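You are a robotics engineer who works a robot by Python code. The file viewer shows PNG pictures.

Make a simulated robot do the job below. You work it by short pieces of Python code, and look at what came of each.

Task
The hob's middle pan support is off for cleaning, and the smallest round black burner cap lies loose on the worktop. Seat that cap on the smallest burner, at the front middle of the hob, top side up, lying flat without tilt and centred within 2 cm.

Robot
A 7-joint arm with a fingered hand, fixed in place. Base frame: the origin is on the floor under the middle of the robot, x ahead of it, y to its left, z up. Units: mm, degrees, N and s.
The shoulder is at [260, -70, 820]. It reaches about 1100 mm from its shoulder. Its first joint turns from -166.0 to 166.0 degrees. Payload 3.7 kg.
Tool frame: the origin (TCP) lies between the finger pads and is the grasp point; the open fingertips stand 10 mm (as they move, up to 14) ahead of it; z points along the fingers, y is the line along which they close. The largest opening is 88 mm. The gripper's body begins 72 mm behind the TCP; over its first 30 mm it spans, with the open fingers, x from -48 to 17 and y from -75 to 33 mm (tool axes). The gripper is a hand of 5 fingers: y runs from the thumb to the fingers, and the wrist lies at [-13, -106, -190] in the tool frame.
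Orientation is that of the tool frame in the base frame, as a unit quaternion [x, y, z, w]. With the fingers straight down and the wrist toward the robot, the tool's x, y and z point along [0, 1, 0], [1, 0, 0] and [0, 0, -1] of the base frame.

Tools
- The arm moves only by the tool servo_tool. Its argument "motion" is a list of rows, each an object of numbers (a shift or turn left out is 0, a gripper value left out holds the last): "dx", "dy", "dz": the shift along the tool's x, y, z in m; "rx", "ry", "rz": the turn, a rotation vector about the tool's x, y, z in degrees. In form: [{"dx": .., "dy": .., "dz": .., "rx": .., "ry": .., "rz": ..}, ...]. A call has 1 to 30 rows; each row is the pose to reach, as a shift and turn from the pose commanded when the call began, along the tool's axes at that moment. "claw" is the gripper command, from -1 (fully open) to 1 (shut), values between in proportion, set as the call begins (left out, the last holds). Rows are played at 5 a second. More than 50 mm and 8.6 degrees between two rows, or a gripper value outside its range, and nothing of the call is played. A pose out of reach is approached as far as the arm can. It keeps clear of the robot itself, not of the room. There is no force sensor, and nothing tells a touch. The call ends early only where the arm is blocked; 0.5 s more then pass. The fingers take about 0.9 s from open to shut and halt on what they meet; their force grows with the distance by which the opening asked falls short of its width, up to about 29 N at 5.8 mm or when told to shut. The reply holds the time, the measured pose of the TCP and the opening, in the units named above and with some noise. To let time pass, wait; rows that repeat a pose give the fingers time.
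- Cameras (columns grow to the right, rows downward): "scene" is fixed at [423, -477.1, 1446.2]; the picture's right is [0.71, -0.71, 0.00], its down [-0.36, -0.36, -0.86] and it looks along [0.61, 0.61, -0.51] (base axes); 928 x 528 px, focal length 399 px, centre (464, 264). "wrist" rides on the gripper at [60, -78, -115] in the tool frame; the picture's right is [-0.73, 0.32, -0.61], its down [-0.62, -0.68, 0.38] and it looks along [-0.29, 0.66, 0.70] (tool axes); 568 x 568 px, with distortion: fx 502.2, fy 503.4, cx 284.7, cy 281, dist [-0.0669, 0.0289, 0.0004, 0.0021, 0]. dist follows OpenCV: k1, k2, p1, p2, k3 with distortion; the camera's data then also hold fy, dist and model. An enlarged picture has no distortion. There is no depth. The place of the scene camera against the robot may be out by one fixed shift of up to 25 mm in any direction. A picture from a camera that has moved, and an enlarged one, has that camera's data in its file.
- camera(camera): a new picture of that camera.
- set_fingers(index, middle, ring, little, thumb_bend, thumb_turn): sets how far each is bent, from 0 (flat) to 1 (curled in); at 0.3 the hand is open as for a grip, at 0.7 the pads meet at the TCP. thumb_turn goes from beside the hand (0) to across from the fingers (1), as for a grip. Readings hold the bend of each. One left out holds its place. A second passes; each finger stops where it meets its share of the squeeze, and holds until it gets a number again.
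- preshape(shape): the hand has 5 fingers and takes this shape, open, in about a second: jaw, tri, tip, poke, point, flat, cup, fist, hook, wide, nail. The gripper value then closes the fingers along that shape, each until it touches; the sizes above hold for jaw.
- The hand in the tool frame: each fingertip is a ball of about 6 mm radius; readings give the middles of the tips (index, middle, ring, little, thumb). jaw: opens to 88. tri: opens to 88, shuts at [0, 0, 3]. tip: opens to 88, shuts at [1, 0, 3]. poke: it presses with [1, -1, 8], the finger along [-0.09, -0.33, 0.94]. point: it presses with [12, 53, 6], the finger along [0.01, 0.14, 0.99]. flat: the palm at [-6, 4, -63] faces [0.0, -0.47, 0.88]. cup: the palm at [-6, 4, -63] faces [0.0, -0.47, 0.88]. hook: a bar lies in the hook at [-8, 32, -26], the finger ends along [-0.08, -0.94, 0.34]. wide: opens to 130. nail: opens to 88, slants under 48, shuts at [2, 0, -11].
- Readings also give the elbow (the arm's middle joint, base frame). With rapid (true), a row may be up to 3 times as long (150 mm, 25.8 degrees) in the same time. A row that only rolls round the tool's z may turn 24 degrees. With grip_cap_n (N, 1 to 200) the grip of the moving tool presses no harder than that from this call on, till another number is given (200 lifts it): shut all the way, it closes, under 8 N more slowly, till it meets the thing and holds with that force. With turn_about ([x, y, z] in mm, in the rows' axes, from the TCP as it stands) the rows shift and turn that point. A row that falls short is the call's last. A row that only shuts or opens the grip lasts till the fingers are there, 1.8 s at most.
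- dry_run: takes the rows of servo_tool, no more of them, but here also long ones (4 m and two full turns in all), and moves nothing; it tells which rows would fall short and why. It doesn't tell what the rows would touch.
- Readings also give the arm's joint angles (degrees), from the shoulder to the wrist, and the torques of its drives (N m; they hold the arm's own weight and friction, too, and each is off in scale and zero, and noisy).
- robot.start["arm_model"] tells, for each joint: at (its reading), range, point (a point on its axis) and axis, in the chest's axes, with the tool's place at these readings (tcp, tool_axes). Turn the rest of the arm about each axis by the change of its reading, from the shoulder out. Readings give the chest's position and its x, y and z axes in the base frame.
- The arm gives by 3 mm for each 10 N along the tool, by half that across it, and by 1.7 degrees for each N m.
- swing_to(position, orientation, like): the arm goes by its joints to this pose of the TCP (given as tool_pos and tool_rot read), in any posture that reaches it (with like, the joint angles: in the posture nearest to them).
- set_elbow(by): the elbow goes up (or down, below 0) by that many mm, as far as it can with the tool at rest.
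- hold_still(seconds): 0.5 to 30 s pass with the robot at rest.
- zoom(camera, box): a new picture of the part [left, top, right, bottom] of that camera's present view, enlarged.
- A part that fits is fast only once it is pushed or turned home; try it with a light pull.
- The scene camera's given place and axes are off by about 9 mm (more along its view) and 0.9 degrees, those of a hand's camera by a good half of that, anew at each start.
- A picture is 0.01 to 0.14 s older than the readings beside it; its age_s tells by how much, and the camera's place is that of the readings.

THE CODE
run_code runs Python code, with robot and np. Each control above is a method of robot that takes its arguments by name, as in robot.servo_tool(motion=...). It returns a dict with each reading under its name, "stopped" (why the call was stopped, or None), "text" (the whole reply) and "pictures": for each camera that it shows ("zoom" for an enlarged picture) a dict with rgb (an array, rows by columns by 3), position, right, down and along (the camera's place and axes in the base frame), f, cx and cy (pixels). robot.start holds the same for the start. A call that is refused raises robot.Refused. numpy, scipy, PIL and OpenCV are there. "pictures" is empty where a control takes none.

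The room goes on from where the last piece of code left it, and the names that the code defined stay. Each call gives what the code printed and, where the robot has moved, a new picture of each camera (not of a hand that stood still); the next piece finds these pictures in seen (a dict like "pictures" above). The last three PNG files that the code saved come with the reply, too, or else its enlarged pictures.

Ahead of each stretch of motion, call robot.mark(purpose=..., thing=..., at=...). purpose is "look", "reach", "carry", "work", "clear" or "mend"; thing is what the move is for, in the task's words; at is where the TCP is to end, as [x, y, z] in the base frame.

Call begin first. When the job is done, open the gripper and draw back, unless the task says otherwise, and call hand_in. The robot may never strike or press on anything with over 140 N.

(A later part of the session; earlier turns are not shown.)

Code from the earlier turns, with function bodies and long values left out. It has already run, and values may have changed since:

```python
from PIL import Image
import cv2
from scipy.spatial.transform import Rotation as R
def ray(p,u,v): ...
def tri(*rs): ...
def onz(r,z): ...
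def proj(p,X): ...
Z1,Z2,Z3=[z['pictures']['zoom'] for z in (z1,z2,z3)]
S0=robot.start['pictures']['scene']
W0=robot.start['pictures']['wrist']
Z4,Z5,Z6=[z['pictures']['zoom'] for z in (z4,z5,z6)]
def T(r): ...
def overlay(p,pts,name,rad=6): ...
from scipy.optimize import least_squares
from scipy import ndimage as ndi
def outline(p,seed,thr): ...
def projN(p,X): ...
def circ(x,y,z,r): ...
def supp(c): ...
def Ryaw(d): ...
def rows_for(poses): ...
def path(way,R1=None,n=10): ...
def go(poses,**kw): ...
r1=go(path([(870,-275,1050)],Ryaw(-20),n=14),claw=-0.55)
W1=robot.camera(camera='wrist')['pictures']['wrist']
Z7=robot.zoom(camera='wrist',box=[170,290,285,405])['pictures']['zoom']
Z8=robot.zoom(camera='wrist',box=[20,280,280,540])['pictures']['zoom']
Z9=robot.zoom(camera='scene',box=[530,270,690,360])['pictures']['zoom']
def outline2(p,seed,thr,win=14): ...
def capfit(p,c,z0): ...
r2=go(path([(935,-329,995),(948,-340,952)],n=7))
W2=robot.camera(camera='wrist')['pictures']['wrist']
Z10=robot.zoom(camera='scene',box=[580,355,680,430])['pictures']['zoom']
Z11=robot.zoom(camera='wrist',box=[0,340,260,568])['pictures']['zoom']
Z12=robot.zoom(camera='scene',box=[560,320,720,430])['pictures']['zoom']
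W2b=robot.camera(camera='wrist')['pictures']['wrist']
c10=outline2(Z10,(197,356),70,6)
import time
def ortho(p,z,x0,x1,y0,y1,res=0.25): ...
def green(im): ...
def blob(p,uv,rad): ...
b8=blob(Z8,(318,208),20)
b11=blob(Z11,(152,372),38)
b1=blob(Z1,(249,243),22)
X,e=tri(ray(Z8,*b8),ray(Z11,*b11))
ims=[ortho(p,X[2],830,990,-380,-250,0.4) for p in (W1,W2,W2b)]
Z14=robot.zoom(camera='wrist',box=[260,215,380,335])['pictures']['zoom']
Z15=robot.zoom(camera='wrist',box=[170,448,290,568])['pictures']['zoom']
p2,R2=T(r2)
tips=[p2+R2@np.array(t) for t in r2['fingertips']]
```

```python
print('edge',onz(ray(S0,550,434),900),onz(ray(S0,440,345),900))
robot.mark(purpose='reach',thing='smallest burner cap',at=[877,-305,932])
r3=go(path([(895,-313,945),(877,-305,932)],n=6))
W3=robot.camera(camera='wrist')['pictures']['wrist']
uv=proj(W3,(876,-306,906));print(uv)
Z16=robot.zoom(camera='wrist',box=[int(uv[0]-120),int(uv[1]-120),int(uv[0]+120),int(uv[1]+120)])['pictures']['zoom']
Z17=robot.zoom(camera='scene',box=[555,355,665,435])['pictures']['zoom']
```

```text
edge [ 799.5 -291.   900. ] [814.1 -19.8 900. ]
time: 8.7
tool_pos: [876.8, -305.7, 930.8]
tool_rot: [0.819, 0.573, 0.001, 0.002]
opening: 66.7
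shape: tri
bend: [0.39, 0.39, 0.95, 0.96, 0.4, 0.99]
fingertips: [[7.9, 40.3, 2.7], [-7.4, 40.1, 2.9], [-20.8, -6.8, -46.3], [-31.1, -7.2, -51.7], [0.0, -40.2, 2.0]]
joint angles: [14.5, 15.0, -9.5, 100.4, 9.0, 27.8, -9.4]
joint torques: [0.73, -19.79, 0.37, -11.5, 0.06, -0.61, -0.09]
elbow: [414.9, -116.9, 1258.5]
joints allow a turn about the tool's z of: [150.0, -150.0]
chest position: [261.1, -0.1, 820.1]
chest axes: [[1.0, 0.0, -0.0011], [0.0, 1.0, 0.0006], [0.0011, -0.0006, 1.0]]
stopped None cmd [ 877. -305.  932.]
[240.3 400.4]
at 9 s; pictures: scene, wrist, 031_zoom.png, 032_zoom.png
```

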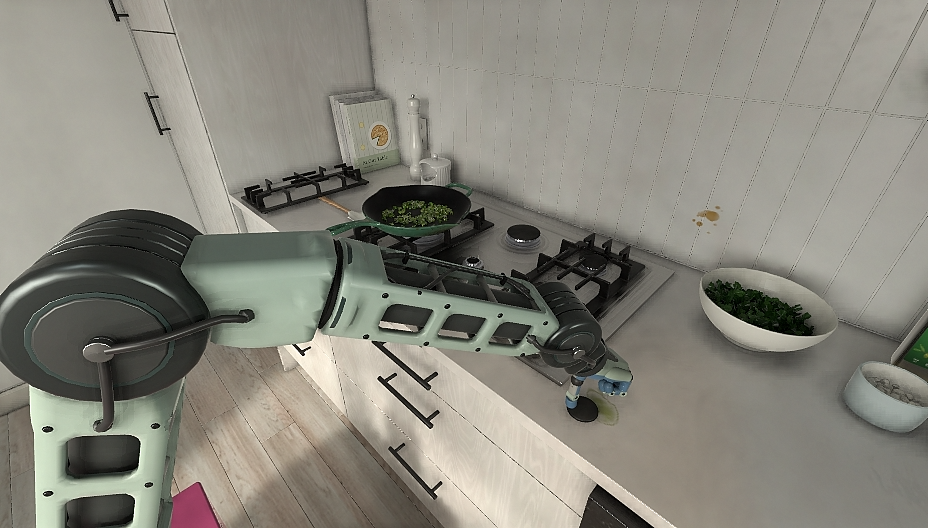

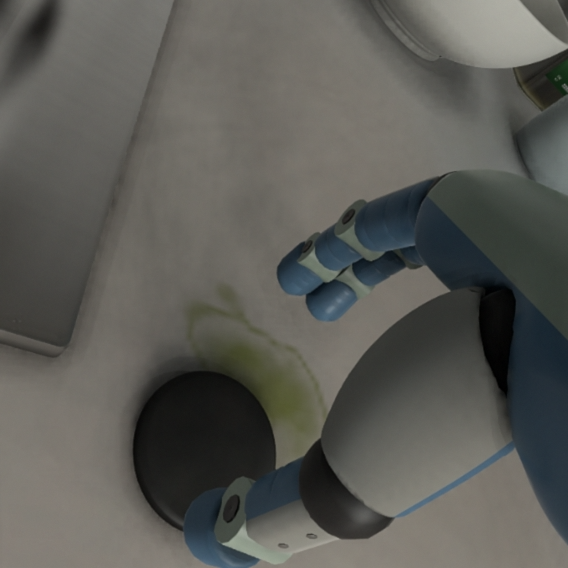

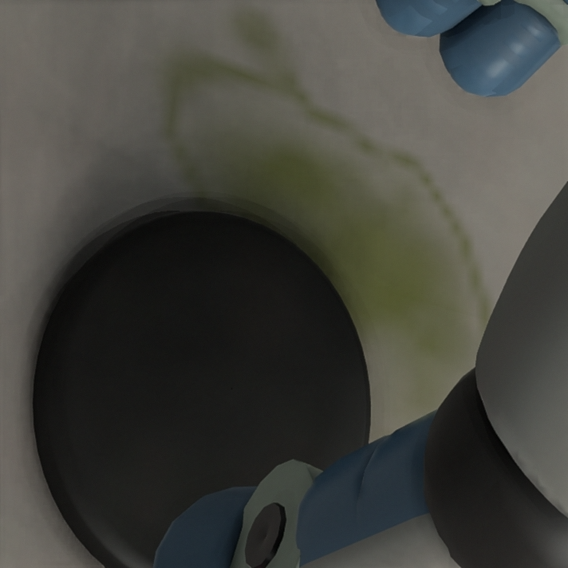

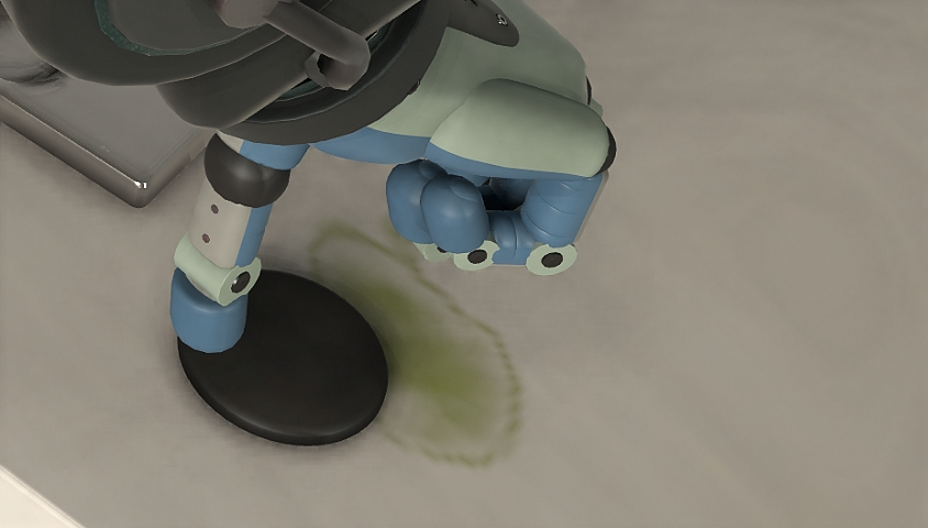

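```python
def edge_pts(p,X0,r=25.3,win=14,excl=None):
    """dark-to-light edge points round the projected circle"""
    c=projN(p,circ(X0[0],X0[1],X0[2],r)); cen=c.mean(0)
    rgb=cv2.GaussianBlur(p['rgb'].astype(np.float32),(0,0),1.0); g=rgb.mean(2); out=[]
    for q in c:
        v=q-cen;L=np.linalg.norm(v);d=v/L;s=np.arange(L-win,L+win,0.25)
        xs,ys=cen[0]+s*d[0],cen[1]+s*d[1]
        if xs.min()<1 or ys.min()<1 or xs.max()>g.shape[1]-2 or ys.max()>g.shape[0]-2: continue
        pr=ndi.map_coordinates(g,[ys,xs],order=1); br=ndi.map_coordinates(rgb[...,2]-rgb[...,0],[ys,xs],order=1)
        if br.max()>8: continue
        dp=ndi.gaussian_filter1d(pr,3,order=1);k=np.argmax(dp)
        if pr[max(0,k-14)]>48 or dp[k]<1.0: continue
        out.append([xs[k],ys[k]])
    return np.array(out)
def fitcircle(p,pts,z,r=None):
    P=np.array([onz(ray(p,*q),z)[:2] for q in pts])
    if r is None: f=lambda a:np.linalg.norm(P-a[:2],axis=1)-a[2]; a0=[*P.mean(0),25]
    else: f=lambda a:np.linalg.norm(P-a[:2],axis=1)-r; a0=P.mean(0)
    s=least_squares(f,a0,loss='soft_l1',f_scale=0.3);return s.x,len(P),round(np.median(np.abs(s.fun)),2)
def capmeas(p,X0,z,win=25):
    X=np.array(X0,float)
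    for w in (win,win*0.6,win*0.4):
        pts=edge_pts(p,(X[0],X[1],z),win=w); a=fitcircle(p,pts,z); X=a[0]
    return a
X=onz(ray(Z16,202,400),907);print(X,capmeas(Z16,X,907))
X=onz(ray(Z17,283,356),902);print(X,capmeas(Z17,X,902))
print('before',capmeas(Z10,(894,-309),902),capmeas(Z1,(966,-342),902),capmeas(Z7,(946,-338),907))
Z18=robot.zoom(camera='scene',box=[555,355,665,435])['pictures']['zoom']
print('now',capmeas(Z18,X,902))
r=robot.hold_still(seconds=0.5);print(r['time'],r['tool_pos'],r['joint torques'])
Z19=robot.zoom(camera='scene',box=[555,355,665,435])['pictures']['zoom']
print('later',capmeas(Z19,X,902))
Z20=robot.zoom(camera='wrist',box=[90,328,330,568])['pictures']['zoom']
```

```text
[ 857.2 -294.4  907. ] (array([ 858.3, -296.4,   24.9]), 67, np.float64(0.09))
[ 875.7 -302.7  902. ] (array([ 875.8, -301.8,   26.5]), 93, np.float64(0.38))
before (array([ 893.5, -309.9,   26.4]), 120, np.float64(0.49)) (array([ 966.4, -342.3,   26.5]), 120, np.float64(0.55)) (array([ 944.4, -336.5,   25.3]), 111, np.float64(0.2))
now (array([ 875.8, -301.8,   26.5]), 93, np.float64(0.39))
9.2 [877.0, -305.8, 931.0] [0.57, -19.54, 0.09, -11.28, -0.03, -0.74, -0.05]
later (array([ 875.8, -301.8,   26.5]), 92, np.float64(0.38))
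at 9 s; pictures: scene, wrist, 034_zoom.png, 036_zoom.png, 037_zoom.png
```

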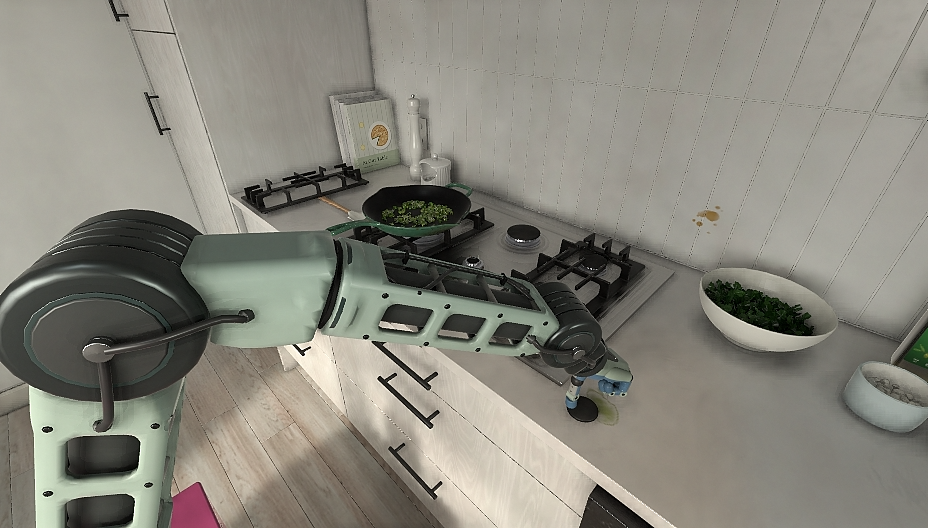

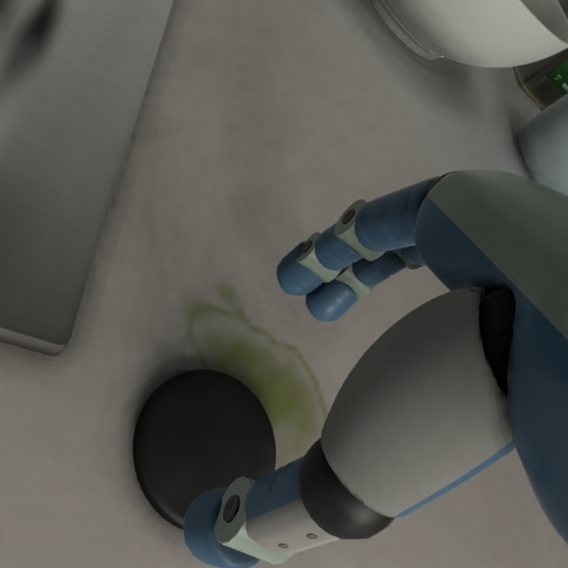

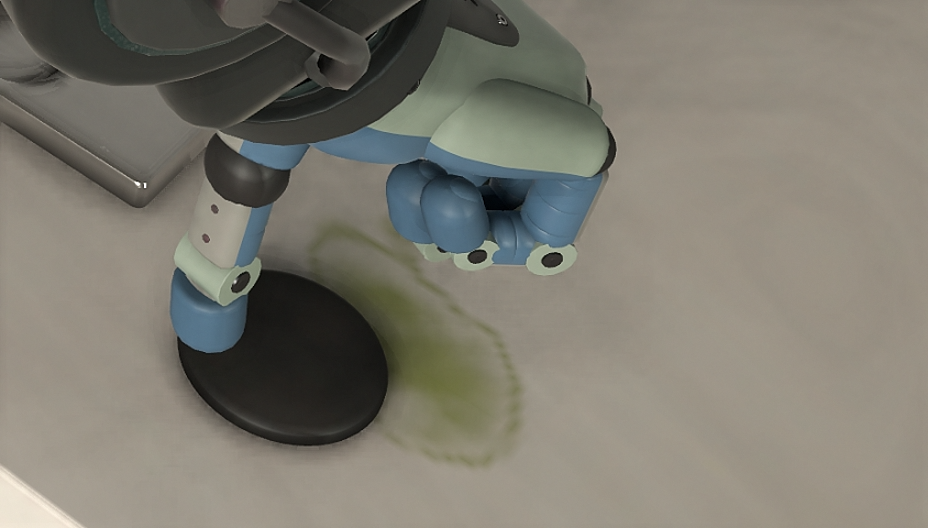

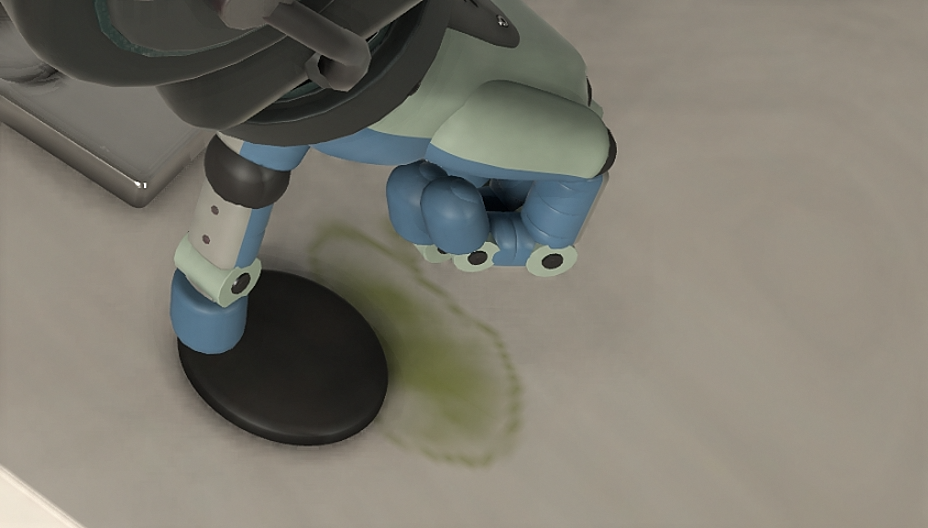

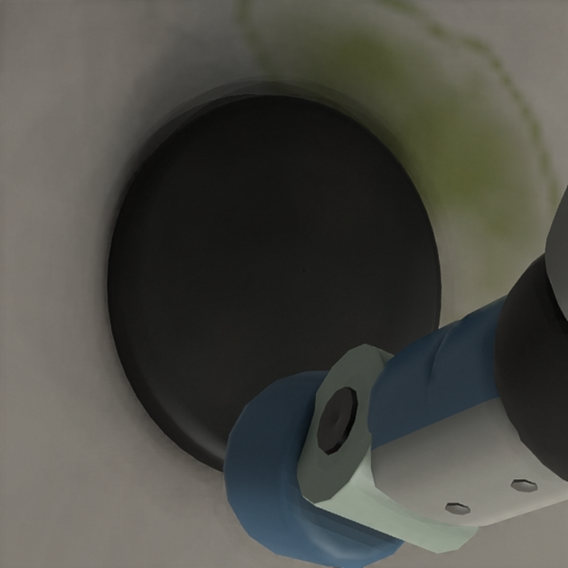

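```python
b16=blob(Z16,(256,32),26);print(b16)
# views: (pic, kind, toolpose)
def toolpose(p):  # tool frame from the camera's own pose
    Rc=np.stack([p['right'],p['down'],p['along']],1); return np.array(p['position']),Rc
def corr(p,dt,dr,dj=np.zeros(3)):
    q=dict(p); pos,Rc=toolpose(p); Rn=Rc@R.from_rotvec(dr,degrees=True).as_matrix()
    q['position']=pos+Rc@dt+dj; q['right'],q['down'],q['along']=Rn.T; return q
def ctr(p,X): return proj(p,X)
cap1W=ctr(Z7,(944.4,-336.5,907)); cap1S=ctr(Z1,(966.4,-342.3,902)); cap2W=ctr(Z16,(858.3,-296.4,907)); cap2S=ctr(Z17,(875.8,-301.8,902))
obs=[('blob',Z8,'w',1,b8,.5),('blob',Z11,'w',2,b11,.5),('blob',Z16,'w',3,b16,.5),('blob',Z1,'s',None,b1,.7),
('cap1',Z7,'w',1,cap1W,.5),('cap1',Z1,'s',None,cap1S,.5),('cap2',Z16,'w',3,cap2W,.5),('cap2',Z17,'s',None,cap2S,.5),
('burner',Z2,'s',None,(364,266),.7),('burner',Z3,'w',0,(277,133),.7),('k1',Z2,'s',None,(157,373),.7),('k1',Z3,'w',0,(153,267),.7),
('k2',Z2,'s',None,(283,446),.7),('k2',Z3,'w',0,(326,440),.7),('dot',Z2,'s',None,(212,448),.7),('dot',Z3,'w',0,(170,379),.7),
('tip',Z2,'s',None,(352,234),.7),('tip',Z3,'w',0,(235,61),.7),('stain',S0,'s',None,(712,215),3),('stain',W0,'w',0,(531,64),3),
('h1',S0,'s',None,(374,341),3),('h1',W0,'w',0,(73,157),3),
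('corner',Z5,'s',None,(364,402),1.5),('corner',Z8,'w',1,(92,314),1.5),('corner',W3,'w',3,(63,351),1.5)]
names=sorted({o[0] for o in obs})
X0={n:tri(*[ray(o[1],*o[4]) for o in obs if o[0]==n])[0] for n in names}
# thumb end centre seen by the scene camera
th_obs=[(robot.start,Z4,(256,450)),(r1,Z9,(190,405)),(r2,Z10,(372,192)),(r3,Z17,(209,321))]
def unpack(a):
    return a[0:3],a[3:6],a[6:9],a[9:12],a[12:24].reshape(4,3),a[24:27],dict(zip(names,a[27:].reshape(-1,3)))
def res(a):
    wt,wr,st,sr,jit,toff,X=unpack(a); out=[wt/3,wr/.35,st/13,sr/.55,jit.ravel()/.8]
    for n,p,k,j,uv,sg in obs:
        q=corr(p,wt,wr,jit[j]) if k=='w' else corr(p,st,sr)
        d=(X[n]-q['position'])@q['along']; out.append((proj(q,X[n])-uv)*d/p['f']/sg)
    for r_,p,uv in th_obs:
        pp,Rm=T(r_);P=pp+Rm@(np.array(r_['fingertips'][4])+toff);q=corr(p,st,sr);d=(P-q['position'])@q['along']
        out.append((proj(q,P)-uv)*d/p['f']/1.2)
    out.append((toff-[0,-3,-1])/[.7,2,2])
    out.append([(X['cap1'][2]-X['cap2'][2])/.3,(X['cap1'][2]-X['blob'][2]-3)/1.5])
    # wrist camera against the finger tips
    q=corr(Z14,wt,wr,jit[2])
    for i,uv in ((0,(178,283)),(1,(316,402))):
        P=p2+R2@(np.array(r2['fingertips'][i])+[0,.7,0]);out.append((proj(q,P)-uv)*178/Z14['f']/1.2)
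    q=corr(Z15,wt,wr,jit[2]);P=p2+R2@(np.array(r2['fingertips'][4])+toff);out.append((proj(q,P)-(255,378))*125/Z15['f']/1.2)
    return np.concatenate(out)
a0=np.r_[np.zeros(27),np.concatenate([X0[n] for n in names])]
s=least_squares(res,a0);wt,wr,st,sr,jit,toff,XX=unpack(s.x)
sd=np.sqrt(np.diag(np.linalg.inv(s.jac.T@s.jac)))
print('chi2',2*s.cost,len(s.fun)-len(a0));print(wt,wr,st,sr,toff);print(jit)
for n in names: print(n,XX[n],unpack(sd)[6][n])
```

```text
(np.float64(257.49076739829883), np.float64(34.59882173962232))
chi2 13.192852982617007 33
[-0.1 -0.3  0.9] [0.4 0.1 0.1] [-7.6  1.8  9. ] [-0.7 -0.3 -0.4] [-0.2 -3.8 -1.5]
[[ 0.1  0.1  0.2]
 [-0.2  0.6 -0.3]
 [ 0.6 -0.2  0. ]
 [-0.5 -0.5  0.1]]
blob [ 916.4 -298.7  902.7] [1.3 1.  1.8]
burner [1039.8  123.2  927.5] [4.3 2.9 3.4]
cap1 [ 948.5 -337.2  904.9] [1.5 1.1 1.8]
cap2 [ 860.2 -298.2  904.8] [1.4 1.  1.8]
corner [ 876.1 -247.8  908.3] [1.9 1.3 3.2]
dot [927.   96.7 902.4] [3.2 2.5 3.1]
h1 [769.7 182.2 794.3] [5.  4.4 6.6]
k1 [920.1 120.4 930.1] [3.2 2.5 3. ]
k2 [921.1  50.2 929.9] [3.  2.2 2.8]
stain [1456.4 -264.  1042.5] [12.1  3.5  4.8]
tip [1059.3  149.4  924.5] [4.6 3.2 3.6]
at 9 s; pictures: none, as the robot has not moved
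```

```python
robot.mark(purpose='reach',thing='smallest burner cap',at=[860,-298,912])
Rg=Ryaw(-20)
r4=go([(np.array(p,float),Rg) for p in [(873,-303.3,931),(866,-300.3,929),(861,-298.2,925),(860,-297.8,920),(860,-297.8,915.5),(860,-297.8,913),(860,-297.8,912)]])
Z21=robot.zoom(camera='scene',box=[550,375,630,435])['pictures']['zoom']
Z22=robot.zoom(camera='wrist',box=[130,230,460,560])['pictures']['zoom']
```

```text
time: 10.8
tool_pos: [859.1, -295.4, 911.6]
tool_rot: [0.819, 0.573, 0.001, 0.002]
opening: 66.7
shape: tri
bend: [0.39, 0.39, 0.95, 0.96, 0.4, 0.99]
fingertips: [[7.9, 40.3, 2.7], [-7.4, 40.1, 2.9], [-20.8, -6.8, -46.3], [-31.1, -7.2, -51.7], [0.0, -40.2, 2.0]]
joint angles: [14.3, 13.7, -9.3, 105.0, 9.1, 24.5, -9.6]
joint torques: [0.67, -19.27, 0.52, -10.83, 0.05, -0.78, -0.11]
elbow: [404.2, -110.7, 1261.3]
joints allow a turn about the tool's z of: [170.0, -180.0]
chest position: [261.1, -0.1, 820.1]
chest axes: [[1.0, 0.0, -0.0011], [0.0, 1.0, 0.0006], [0.0011, -0.0006, 1.0]]
stopped None cmd [ 860.  -297.8  912. ]
at 11 s; pictures: scene, wrist, 040_zoom.png, 041_zoom.png
```

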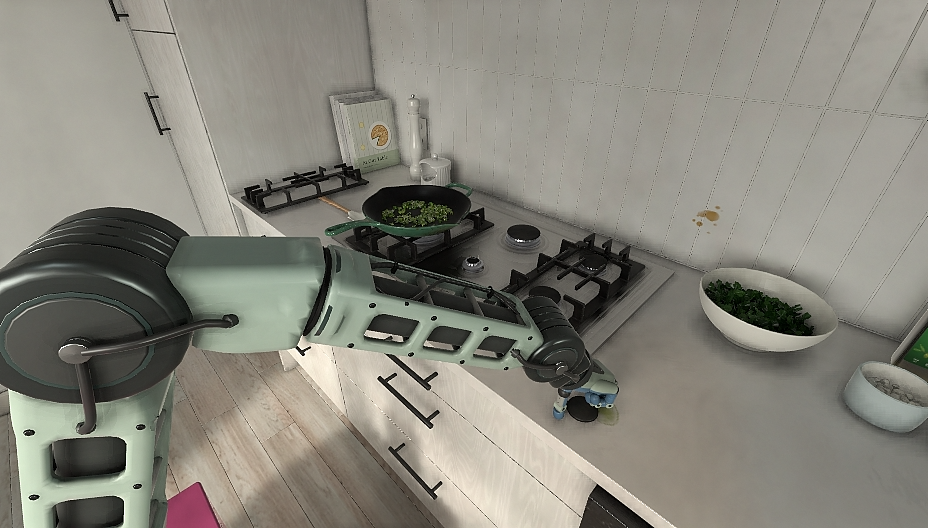

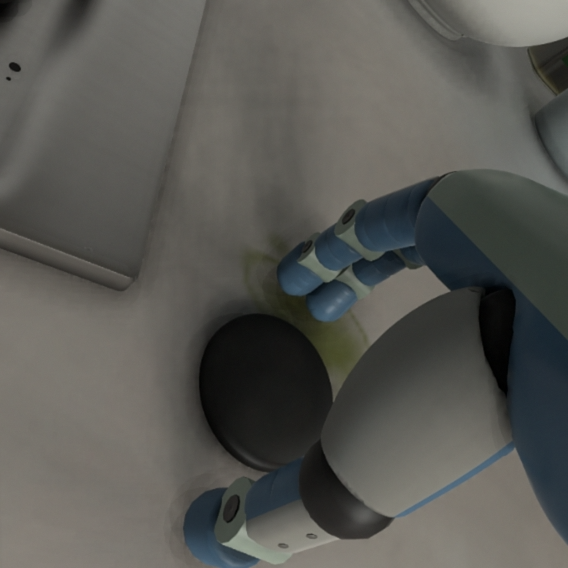

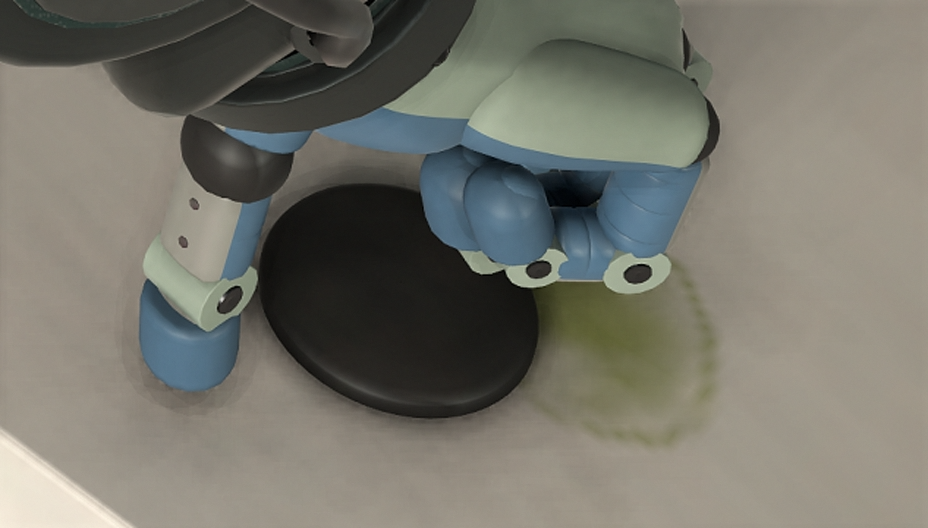

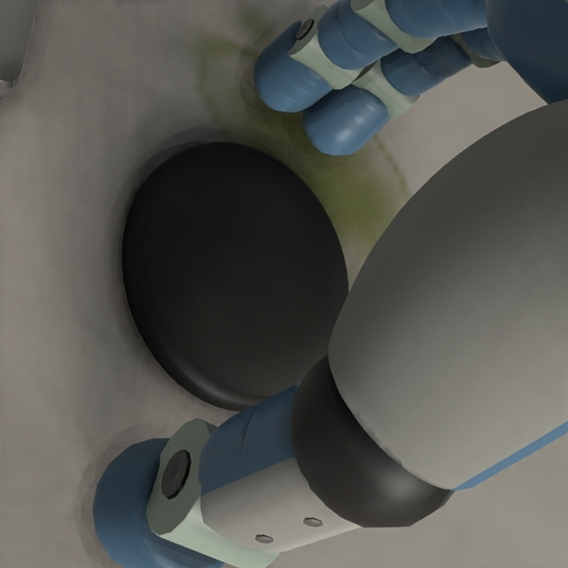

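```python
p4,R4=T(r4)
Q=corr(Z22,wt,wr)
for z in (901,903,905,907):
    X=onz(ray(Q,236,275),z);a=capmeas(Q,X,z,16);print(z,a)
for z in (901,903,905,907):
    Q2=corr(Z20,wt,wr);X=onz(ray(Q2,274,285),z);print(z,capmeas(Q2,X,z,16))
def toolfromcam(p):
    return p['position']
print('cam in tool',[T(r_)[1].T@(W['position']-T(r_)[0]) for r_,W in ((robot.start,W0),(r1,W1),(r2,W2),(r3,W3),(r4,Z22))])
Qs=corr(Z21,st,sr);P=p4+R4@(np.array(r4['fingertips'][4])+toff);print(P,proj(Qs,P))
print(capmeas(Qs,(860,-298),905,16))
```

```text
901 (array([ 859.7, -300.7,   26.1]), 92, np.float64(0.26))
903 (array([ 858.9, -299.3,   25.7]), 91, np.float64(0.26))
905 (array([ 858. , -298. ,   25.3]), 90, np.float64(0.23))
907 (array([ 857.1, -296.6,   25. ]), 86, np.float64(0.21))
901 (array([ 862.4, -300.1,   25.9]), 71, np.float64(0.13))
903 (array([ 862. , -299. ,   25.6]), 76, np.float64(0.11))
905 (array([ 861.5, -297.9,   25.2]), 77, np.float64(0.12))
907 (array([ 861. , -296.7,   24.9]), 70, np.float64(0.09))
cam in tool [array([  61.3,  -79.3, -113.1]), array([  59.5,  -78.1, -115.5]), array([  59.8,  -79.8, -115.6]), array([  61.6,  -78.3, -115.7]), array([  59.2,  -79.4, -115.9])]
[ 817.7 -280.6  910.9] [186.3 352.2]
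(array([ 859.5, -298.6,   25.5]), 90, np.float64(0.26))
at 11 s; pictures: none, as the robot has not moved
```

```python
r5=go([(np.array(p,float),Rg) for p in [(860,-298,910.3),(860,-298,909)]])
Z23=robot.zoom(camera='scene',box=[550,375,630,435])['pictures']['zoom']
def shift(A,B,box):
    x0,y0,x1,y1=box
    a=A['rgb'][y0:y1,x0:x1].astype(np.float32).mean(2);b=B['rgb'][y0:y1,x0:x1].astype(np.float32).mean(2)
    w=np.eye(2,3,dtype=np.float32)
    cc,w=cv2.findTransformECC(a,b,w,cv2.MOTION_TRANSLATION,(3,100,1e-5),None,5);return w[:,2],round(cc,3)
print(shift(Z21,Z23,(130,230,255,400)),shift(Z21,Z23,(590,180,690,300)))
Qs=corr(Z23,st,sr);print('per mm down',proj(Qs,P-[0,0,1])-proj(Qs,P))
```

```text
time: 11.5
tool_pos: [860.8, -295.2, 908.0]
tool_rot: [0.819, 0.573, 0.001, 0.002]
opening: 66.7
shape: tri
bend: [0.39, 0.39, 0.95, 0.96, 0.4, 0.99]
fingertips: [[7.9, 40.3, 2.7], [-7.4, 40.1, 2.9], [-20.8, -6.8, -46.3], [-31.1, -7.2, -51.7], [0.0, -40.2, 2.0]]
joint angles: [14.4, 13.8, -9.2, 105.2, 9.3, 24.1, -9.8]
joint torques: [1.2, -18.64, 0.25, -9.74, -0.06, -0.52, -0.1]
elbow: [405.7, -114.9, 1261.2]
joints allow a turn about the tool's z of: [180.0, -180.0]
chest position: [261.1, 0.0, 820.1]
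chest axes: [[1.0, 0.0, -0.0011], [0.0, 1.0, 0.0006], [0.0011, -0.0006, 1.0]]
stopped None cmd [ 860. -298.  909.]
(array([-0.7, 11.7], dtype=float32), 0.993) (array([-1.7, 12.1], dtype=float32), 0.989)
per mm down [-0.7  3.7]
at 12 s; pictures: scene, wrist, 044_zoom.png
```

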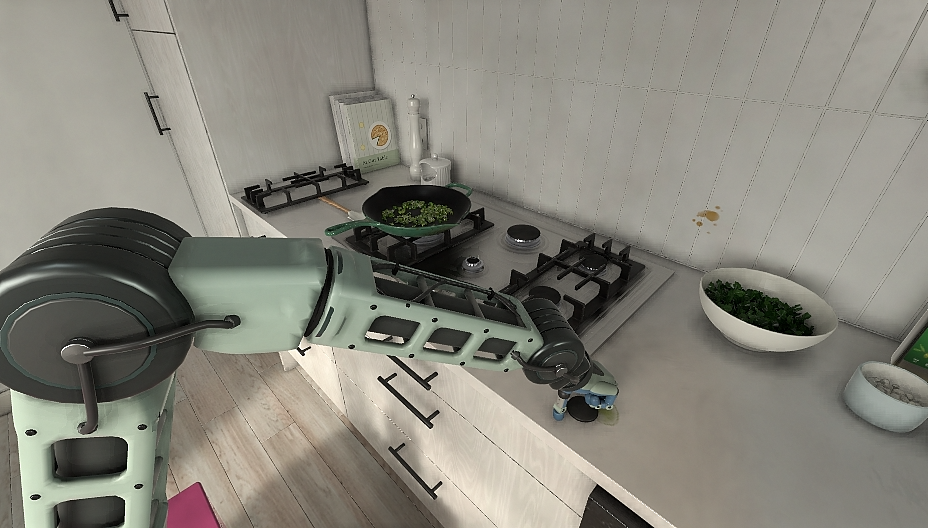

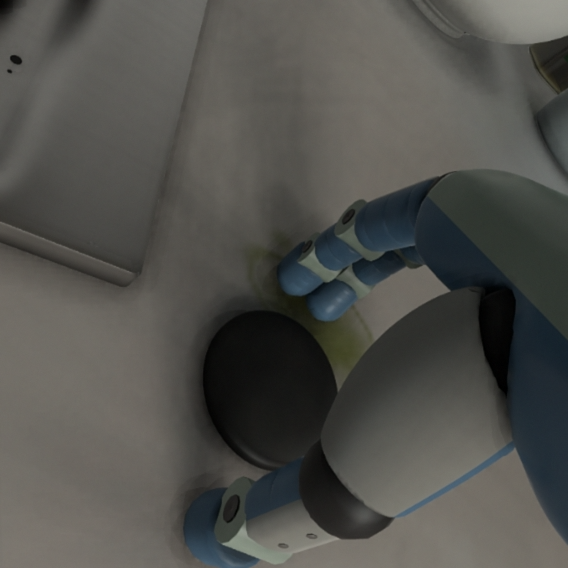

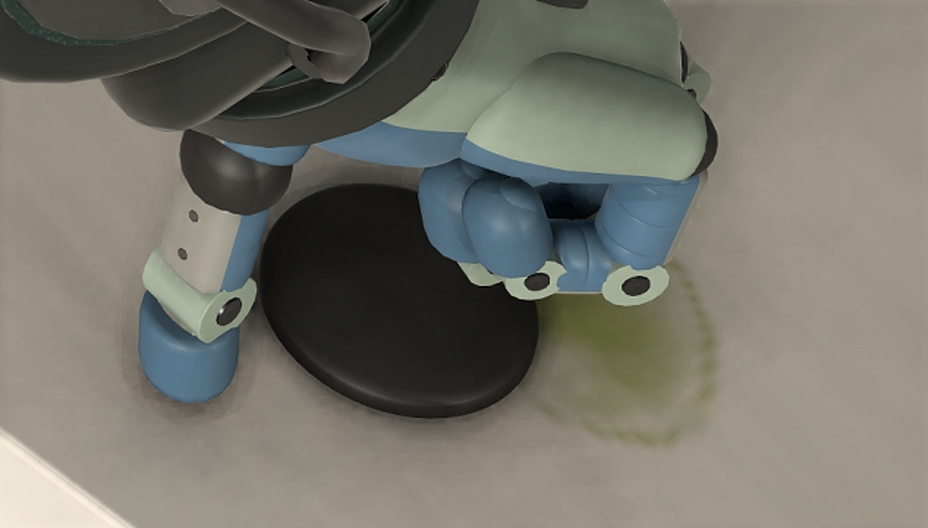

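```python
robot.mark(purpose='reach',thing='smallest burner cap',at=[860,-298,908])
r6=go([(np.array((860,-298,908.3)),Rg)]*4,claw=1,grip_cap_n=10)
Z24=robot.zoom(camera='scene',box=[550,375,630,435])['pictures']['zoom']
Z25=robot.zoom(camera='wrist',box=[130,230,460,560])['pictures']['zoom']
```

```text
time: 13.2
tool_pos: [860.9, -295.0, 908.0]
tool_rot: [0.819, 0.573, 0.001, 0.002]
opening: 43.1
shape: tri
bend: [0.52, 0.5, 0.97, 0.97, 0.5, 1.0]
fingertips: [[6.9, 24.3, 3.4], [-7.1, 27.8, 2.6], [-21.9, -5.7, -48.2], [-30.9, -7.3, -53.0], [0.0, -29.9, 2.5]]
joint angles: [14.4, 13.8, -9.2, 105.2, 9.2, 24.2, -9.8]
joint torques: [0.63, -17.02, 0.35, -9.57, -0.17, -0.5, -0.05]
elbow: [405.7, -114.9, 1261.2]
joints allow a turn about the tool's z of: [180.0, -180.0]
chest position: [261.0, 0.0, 820.1]
chest axes: [[1.0, 0.0, -0.001], [0.0, 1.0, 0.0005], [0.001, -0.0005, 1.0]]
stopped None cmd [ 860.  -298.   908.3]
at 13 s; pictures: scene, wrist, 047_zoom.png, 048_zoom.png
```

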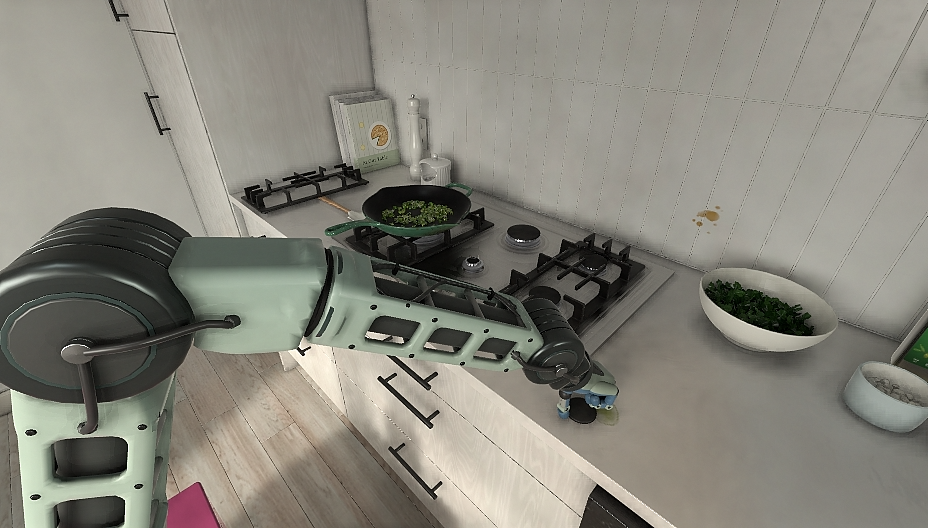

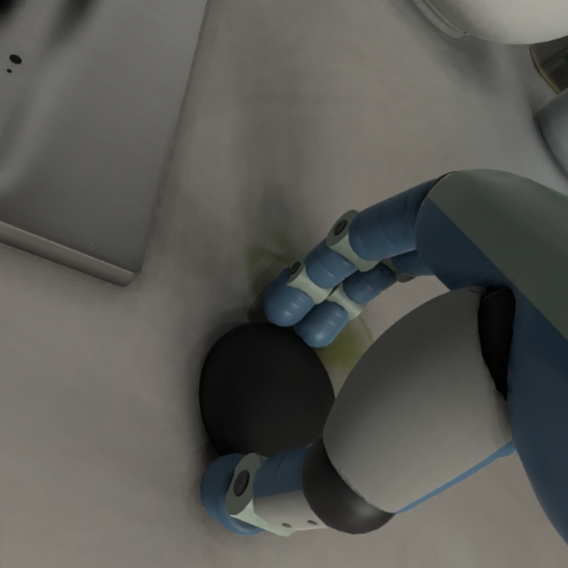

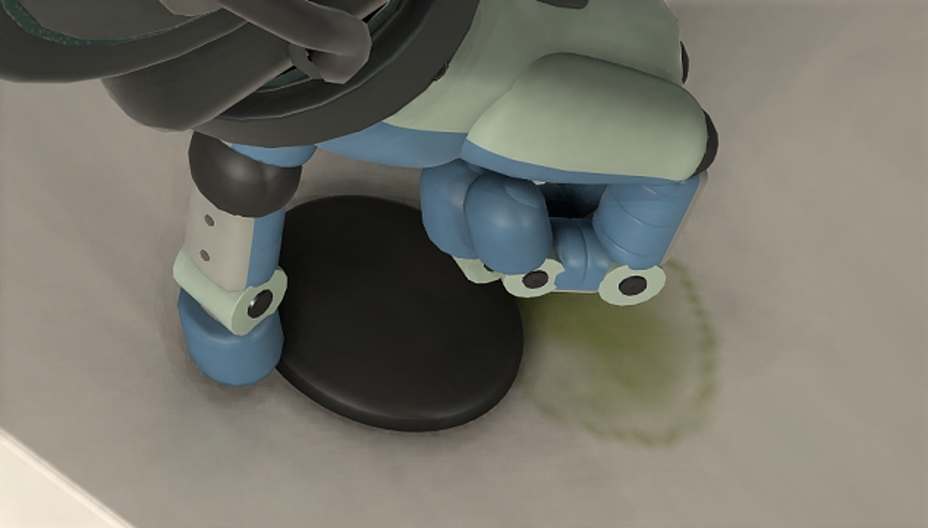

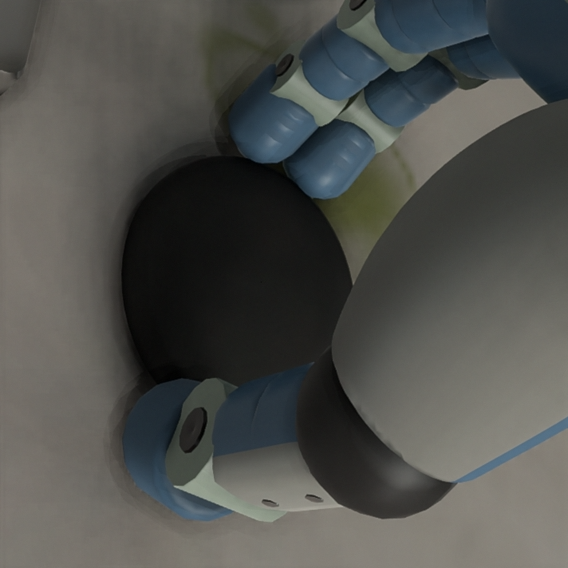

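```python
robot.mark(purpose='carry',thing='smallest burner cap',at=[860,-298,940])
r7=go([(np.array((860,-298,z)),Rg) for z in (911,916,924,932,940)])
Z26=robot.zoom(camera='scene',box=[550,360,630,430])['pictures']['zoom']
Z27=robot.zoom(camera='wrist',box=[130,230,460,560])['pictures']['zoom']
```

```text
time: 14.7
tool_pos: [858.6, -297.5, 939.2]
tool_rot: [0.819, 0.573, 0.001, 0.002]
opening: 31.9
shape: tri
bend: [0.56, 0.53, 1.0, 1.0, 0.55, 1.0]
fingertips: [[7.1, 20.4, 4.0], [-6.8, 25.3, 3.6], [-20.6, -4.6, -53.6], [-31.3, -5.1, -58.5], [-0.5, -24.3, 1.8]]
joint angles: [13.9, 12.5, -9.9, 102.6, 8.1, 28.1, -8.7]
joint torques: [0.77, -19.44, 0.5, -11.41, 0.04, -0.82, -0.1]
elbow: [392.8, -112.2, 1267.7]
joints allow a turn about the tool's z of: [160.0, -160.0]
chest position: [261.1, -0.1, 820.1]
chest axes: [[1.0, 0.0, -0.0011], [0.0, 1.0, 0.0006], [0.0011, -0.0006, 1.0]]
stopped None cmd [ 860. -298.  940.]
at 15 s; pictures: scene, wrist, 051_zoom.png, 052_zoom.png
```

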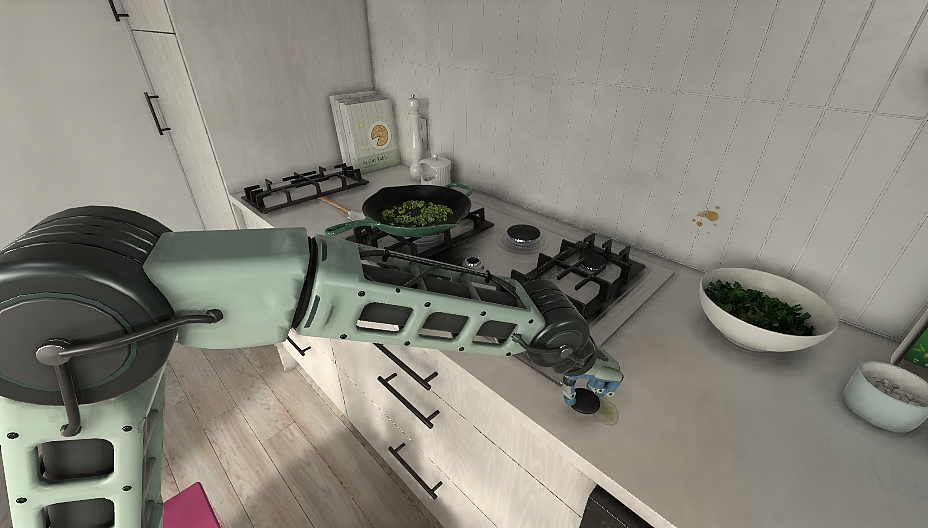

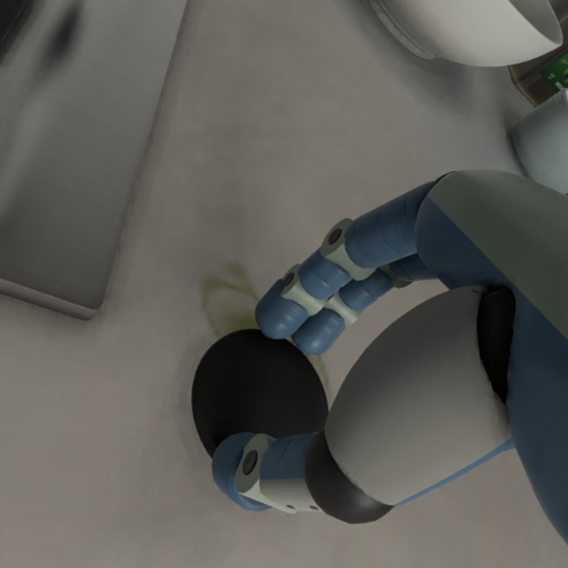

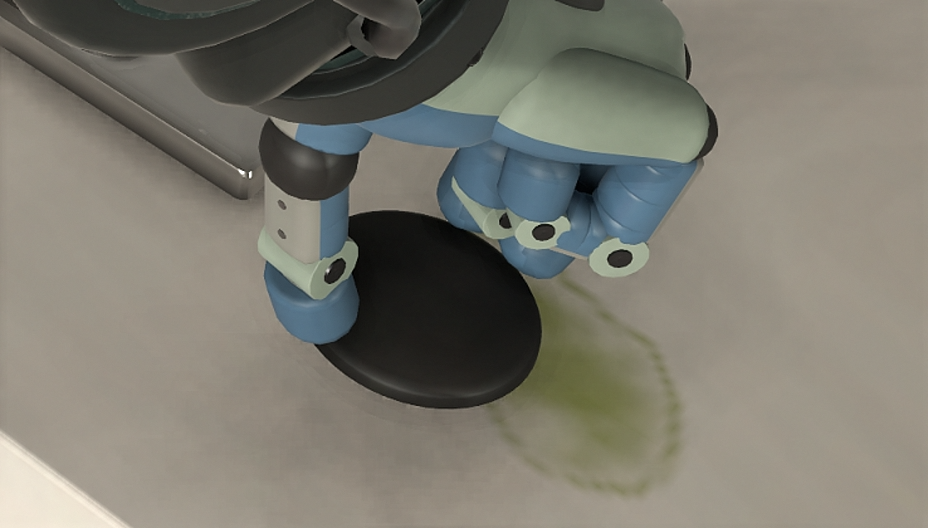

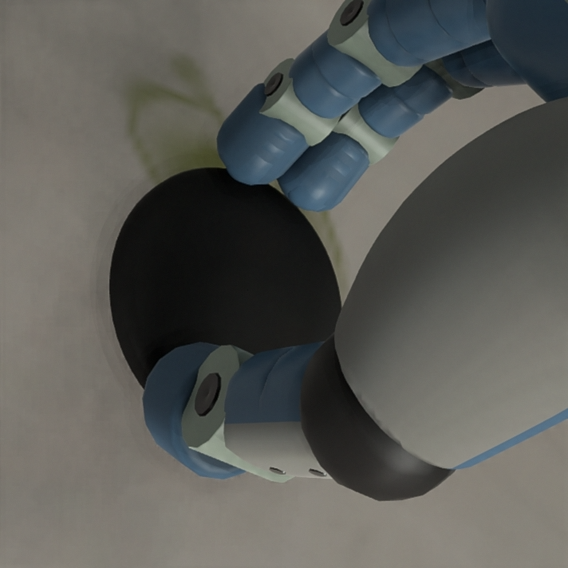

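```python
Z28=robot.zoom(camera='scene',box=[550,360,630,430])['pictures']['zoom']
zz=robot.zoom(camera='wrist',box=[130,230,460,560]);Z29=zz['pictures']['zoom'];print(zz['text'])
print(Z26['age_s'],Z27['age_s'],Z28['age_s'],Z29['age_s'])
```

```text
1.68 times; it has an f, cx and cy of its own
0.128 0.104 0.128 0.104
at 15 s; pictures: 054_zoom.png, 055_zoom.png
```

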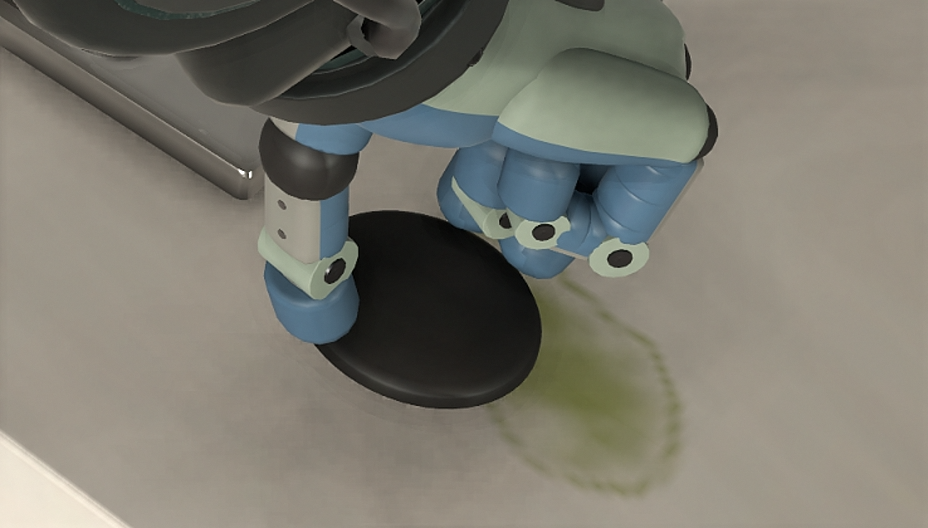

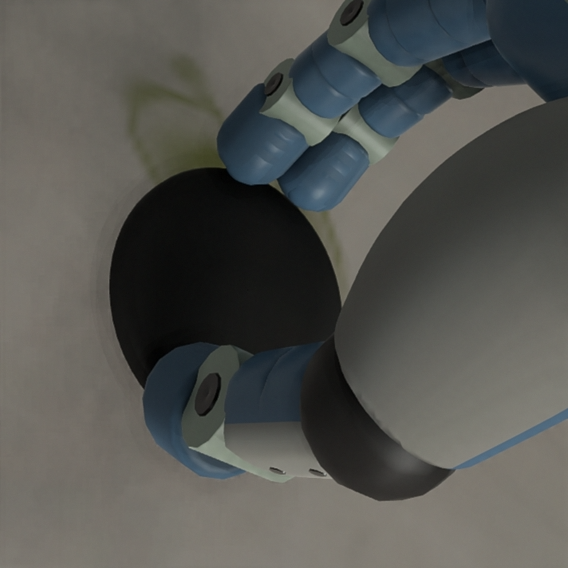

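```python
Qs=corr(Z26,st,sr);Qw=corr(Z27,wt,wr)
for z in (903,915,920,925,930):
    print(z,capmeas(Qs,onz(ray(Qs,422,309),z),z,16),capmeas(Qw,onz(ray(Qw,227,295),z),z,16))
r8=robot.hold_still(seconds=0.5);print(r8['text'])
Z28=robot.zoom(camera='scene',box=[550,360,630,435])['pictures']['zoom']
Z29=robot.zoom(camera='wrist',box=[100,230,430,560])['pictures']['zoom']
```

```text
903 (array([ 877.2, -290.6,   26.6]), 78, np.float64(0.08)) (array([ 865.3, -310.8,   26.1]), 30, np.float64(0.09))
915 (array([ 867.1, -294.7,   26.1]), 78, np.float64(0.07)) (array([ 862.2, -308.6,   26.3]), 34, np.float64(0.18))
920 (array([ 862.8, -296.3,   25.9]), 78, np.float64(0.06)) (array([ 860.5, -307.1,   23.7]), 29, np.float64(0.17))
925 (array([ 858.6, -298. ,   25.6]), 77, np.float64(0.06)) (array([ 855.9, -301.1,   26.3]), 61, np.float64(0.15))
930 (array([ 854.4, -299.6,   25.4]), 75, np.float64(0.06)) (array([ 853.8, -297.6,   25.5]), 65, np.float64(0.22))
time: 15.2
tool_pos: [858.6, -297.5, 939.2]
tool_rot: [0.819, 0.573, 0.001, 0.002]
opening: 31.9
shape: tri
bend: [0.56, 0.53, 1.0, 1.0, 0.55, 1.0]
fingertips: [[7.1, 20.4, 4.0], [-6.8, 25.3, 3.6], [-20.9, -3.8, -55.0], [-31.3, -5.1, -58.5], [-0.5, -24.3, 1.8]]
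joint angles: [13.9, 12.5, -9.8, 102.6, 8.1, 28.1, -8.7]
joint torques: [0.22, -19.27, 0.18, -11.21, -0.01, -0.83, -0.07]
elbow: [392.8, -112.2, 1267.7]
chest position: [261.1, -0.1, 820.1]
chest axes: [[1.0, 0.0, -0.0011], [0.0, 1.0, 0.0006], [0.0011, -0.0006, 1.0]]
at 15 s; pictures: scene, wrist, 057_zoom.png, 058_zoom.png
```

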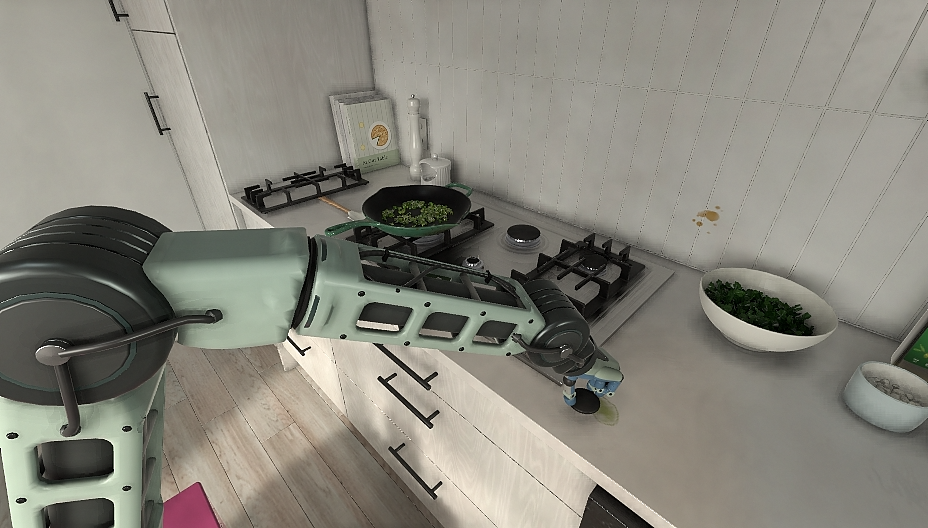

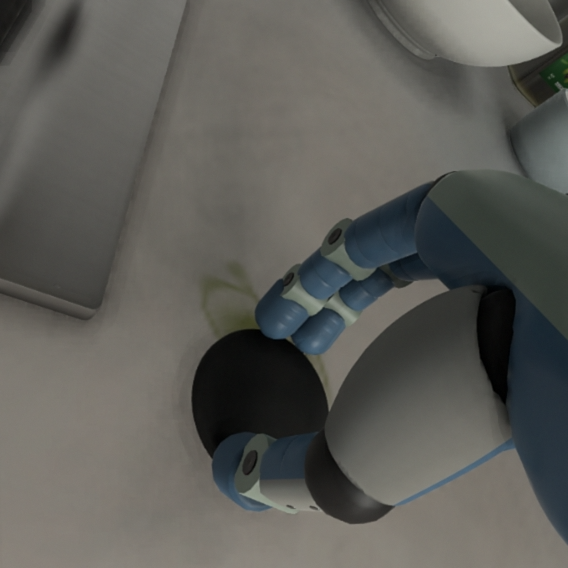

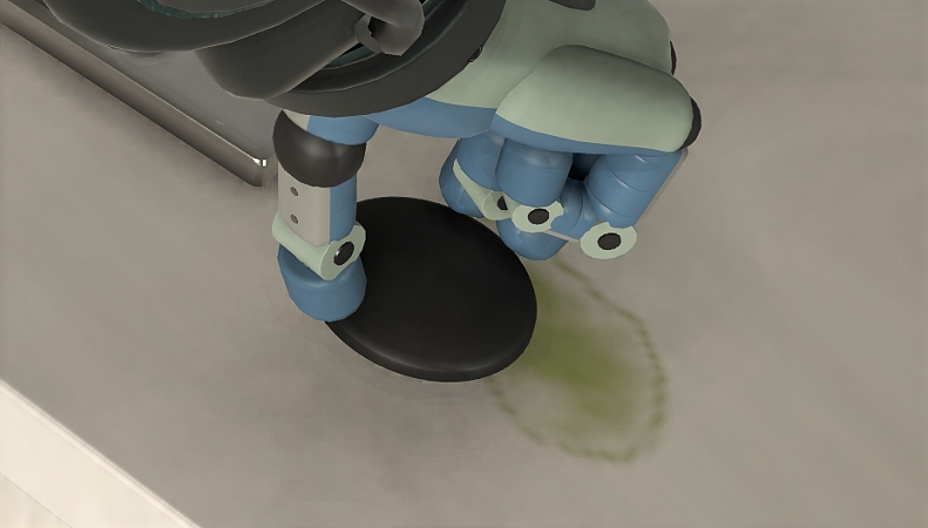

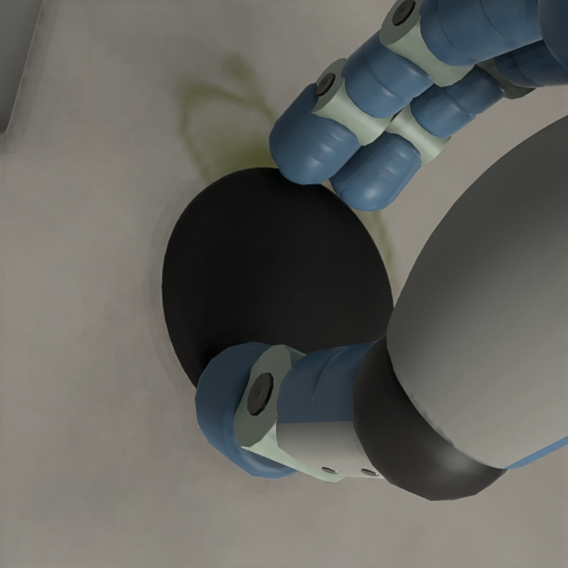

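```python
def cap_model(a,r=25.2,h=3.6):
    Rm=R.from_rotvec([a[3],a[4],0],degrees=True).as_matrix()
    P=np.vstack([circ(0,0,-h/2,r),circ(0,0,h/2,r-0.5)])
    return P@Rm.T+a[:3]
from scipy.spatial import ConvexHull
def hull_dist(uv,pts):
    H=ConvexHull(uv); return (pts@H.equations[:,:2].T+H.equations[:,2]).max(1)
def fit5(views,a0,r=25.2,show=None):
    a=np.array(a0,float)
    for win in (20,12,8):
        E=[]
        for q in views:
            uv=projN(q,cap_model(a,r)); H=ConvexHull(uv); c=uv[H.vertices]; cen=c.mean(0)
            rgb=cv2.GaussianBlur(q['rgb'].astype(np.float32),(0,0),1.0); g=rgb.mean(2); out=[]
            for qq in c:
                v=qq-cen;L=np.linalg.norm(v);d=v/L;s_=np.arange(L-win,L+win,0.25)
                xs,ys=cen[0]+s_*d[0],cen[1]+s_*d[1]
                if xs.min()<1 or ys.min()<1 or xs.max()>g.shape[1]-2 or ys.max()>g.shape[0]-2: continue
                pr=ndi.map_coordinates(g,[ys,xs],order=1); br=ndi.map_coordinates(rgb[...,2]-rgb[...,0],[ys,xs],order=1)
                if br.max()>8: continue
                dp=ndi.gaussian_filter1d(pr,3,order=1);k=np.argmax(dp)
                if pr[max(0,k-14)]>48 or dp[k]<1.5: continue
                out.append([xs[k],ys[k]])
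            E.append(np.array(out))
        def f(a): return np.concatenate([hull_dist(projN(q,cap_model(a,r)),e)*((a[:3]-q['position'])@q['along'])/q['f'] for q,e in zip(views,E)])
        s=least_squares(f,a,loss='cauchy',f_scale=0.2);a=s.x
    if show:
        for i,(q,e) in enumerate(zip(views,E)):
            im=np.clip((q['rgb']/200.)**0.6*255,0,255).astype(np.uint8).copy()
            for u in projN(q,cap_model(a,r)): cv2.circle(im,(int(round(u[0])),int(round(u[1]))),0,(255,0,0),-1)
            for u in e: cv2.circle(im,(int(round(u[0])),int(round(u[1]))),1,(0,255,0),-1)
            Image.fromarray(im).save(f'{show}{i}.png')
    return a,np.round(np.median(np.abs(s.fun)),2),[len(e) for e in E]
print('on table',fit5([corr(Z21,st,sr),corr(Z22,wt,wr)],(859,-298,904,0,0)))
print('gripped ',fit5([corr(Z24,st,sr),corr(Z25,wt,wr)],(857,-298,904,0,0)))
print('lifted  ',fit5([corr(Z28,st,sr),corr(Z29,wt,wr)],(855,-298,928,0,0),show='f'))
Z30=robot.zoom(camera='wrist',box=[190,400,300,510])['pictures']['zoom']
Image.fromarray(np.clip((Z30['rgb']/160.)**0.5*255,0,255).astype(np.uint8)).save('g.png')
```

```text
on table (array([ 861.6, -297.9,  903. ,   -0.2,    1.7]), np.float64(0.19), [88, 52])
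gripped  (array([ 856.9, -297.2,  903. ,    0.9,    2.4]), np.float64(0.12), [69, 34])
lifted   (array([ 855.4, -298.7,  928.3,   -0.4,    4.4]), np.float64(0.19), [78, 62])
at 15 s; pictures: f0.png, f1.png, g.png
```

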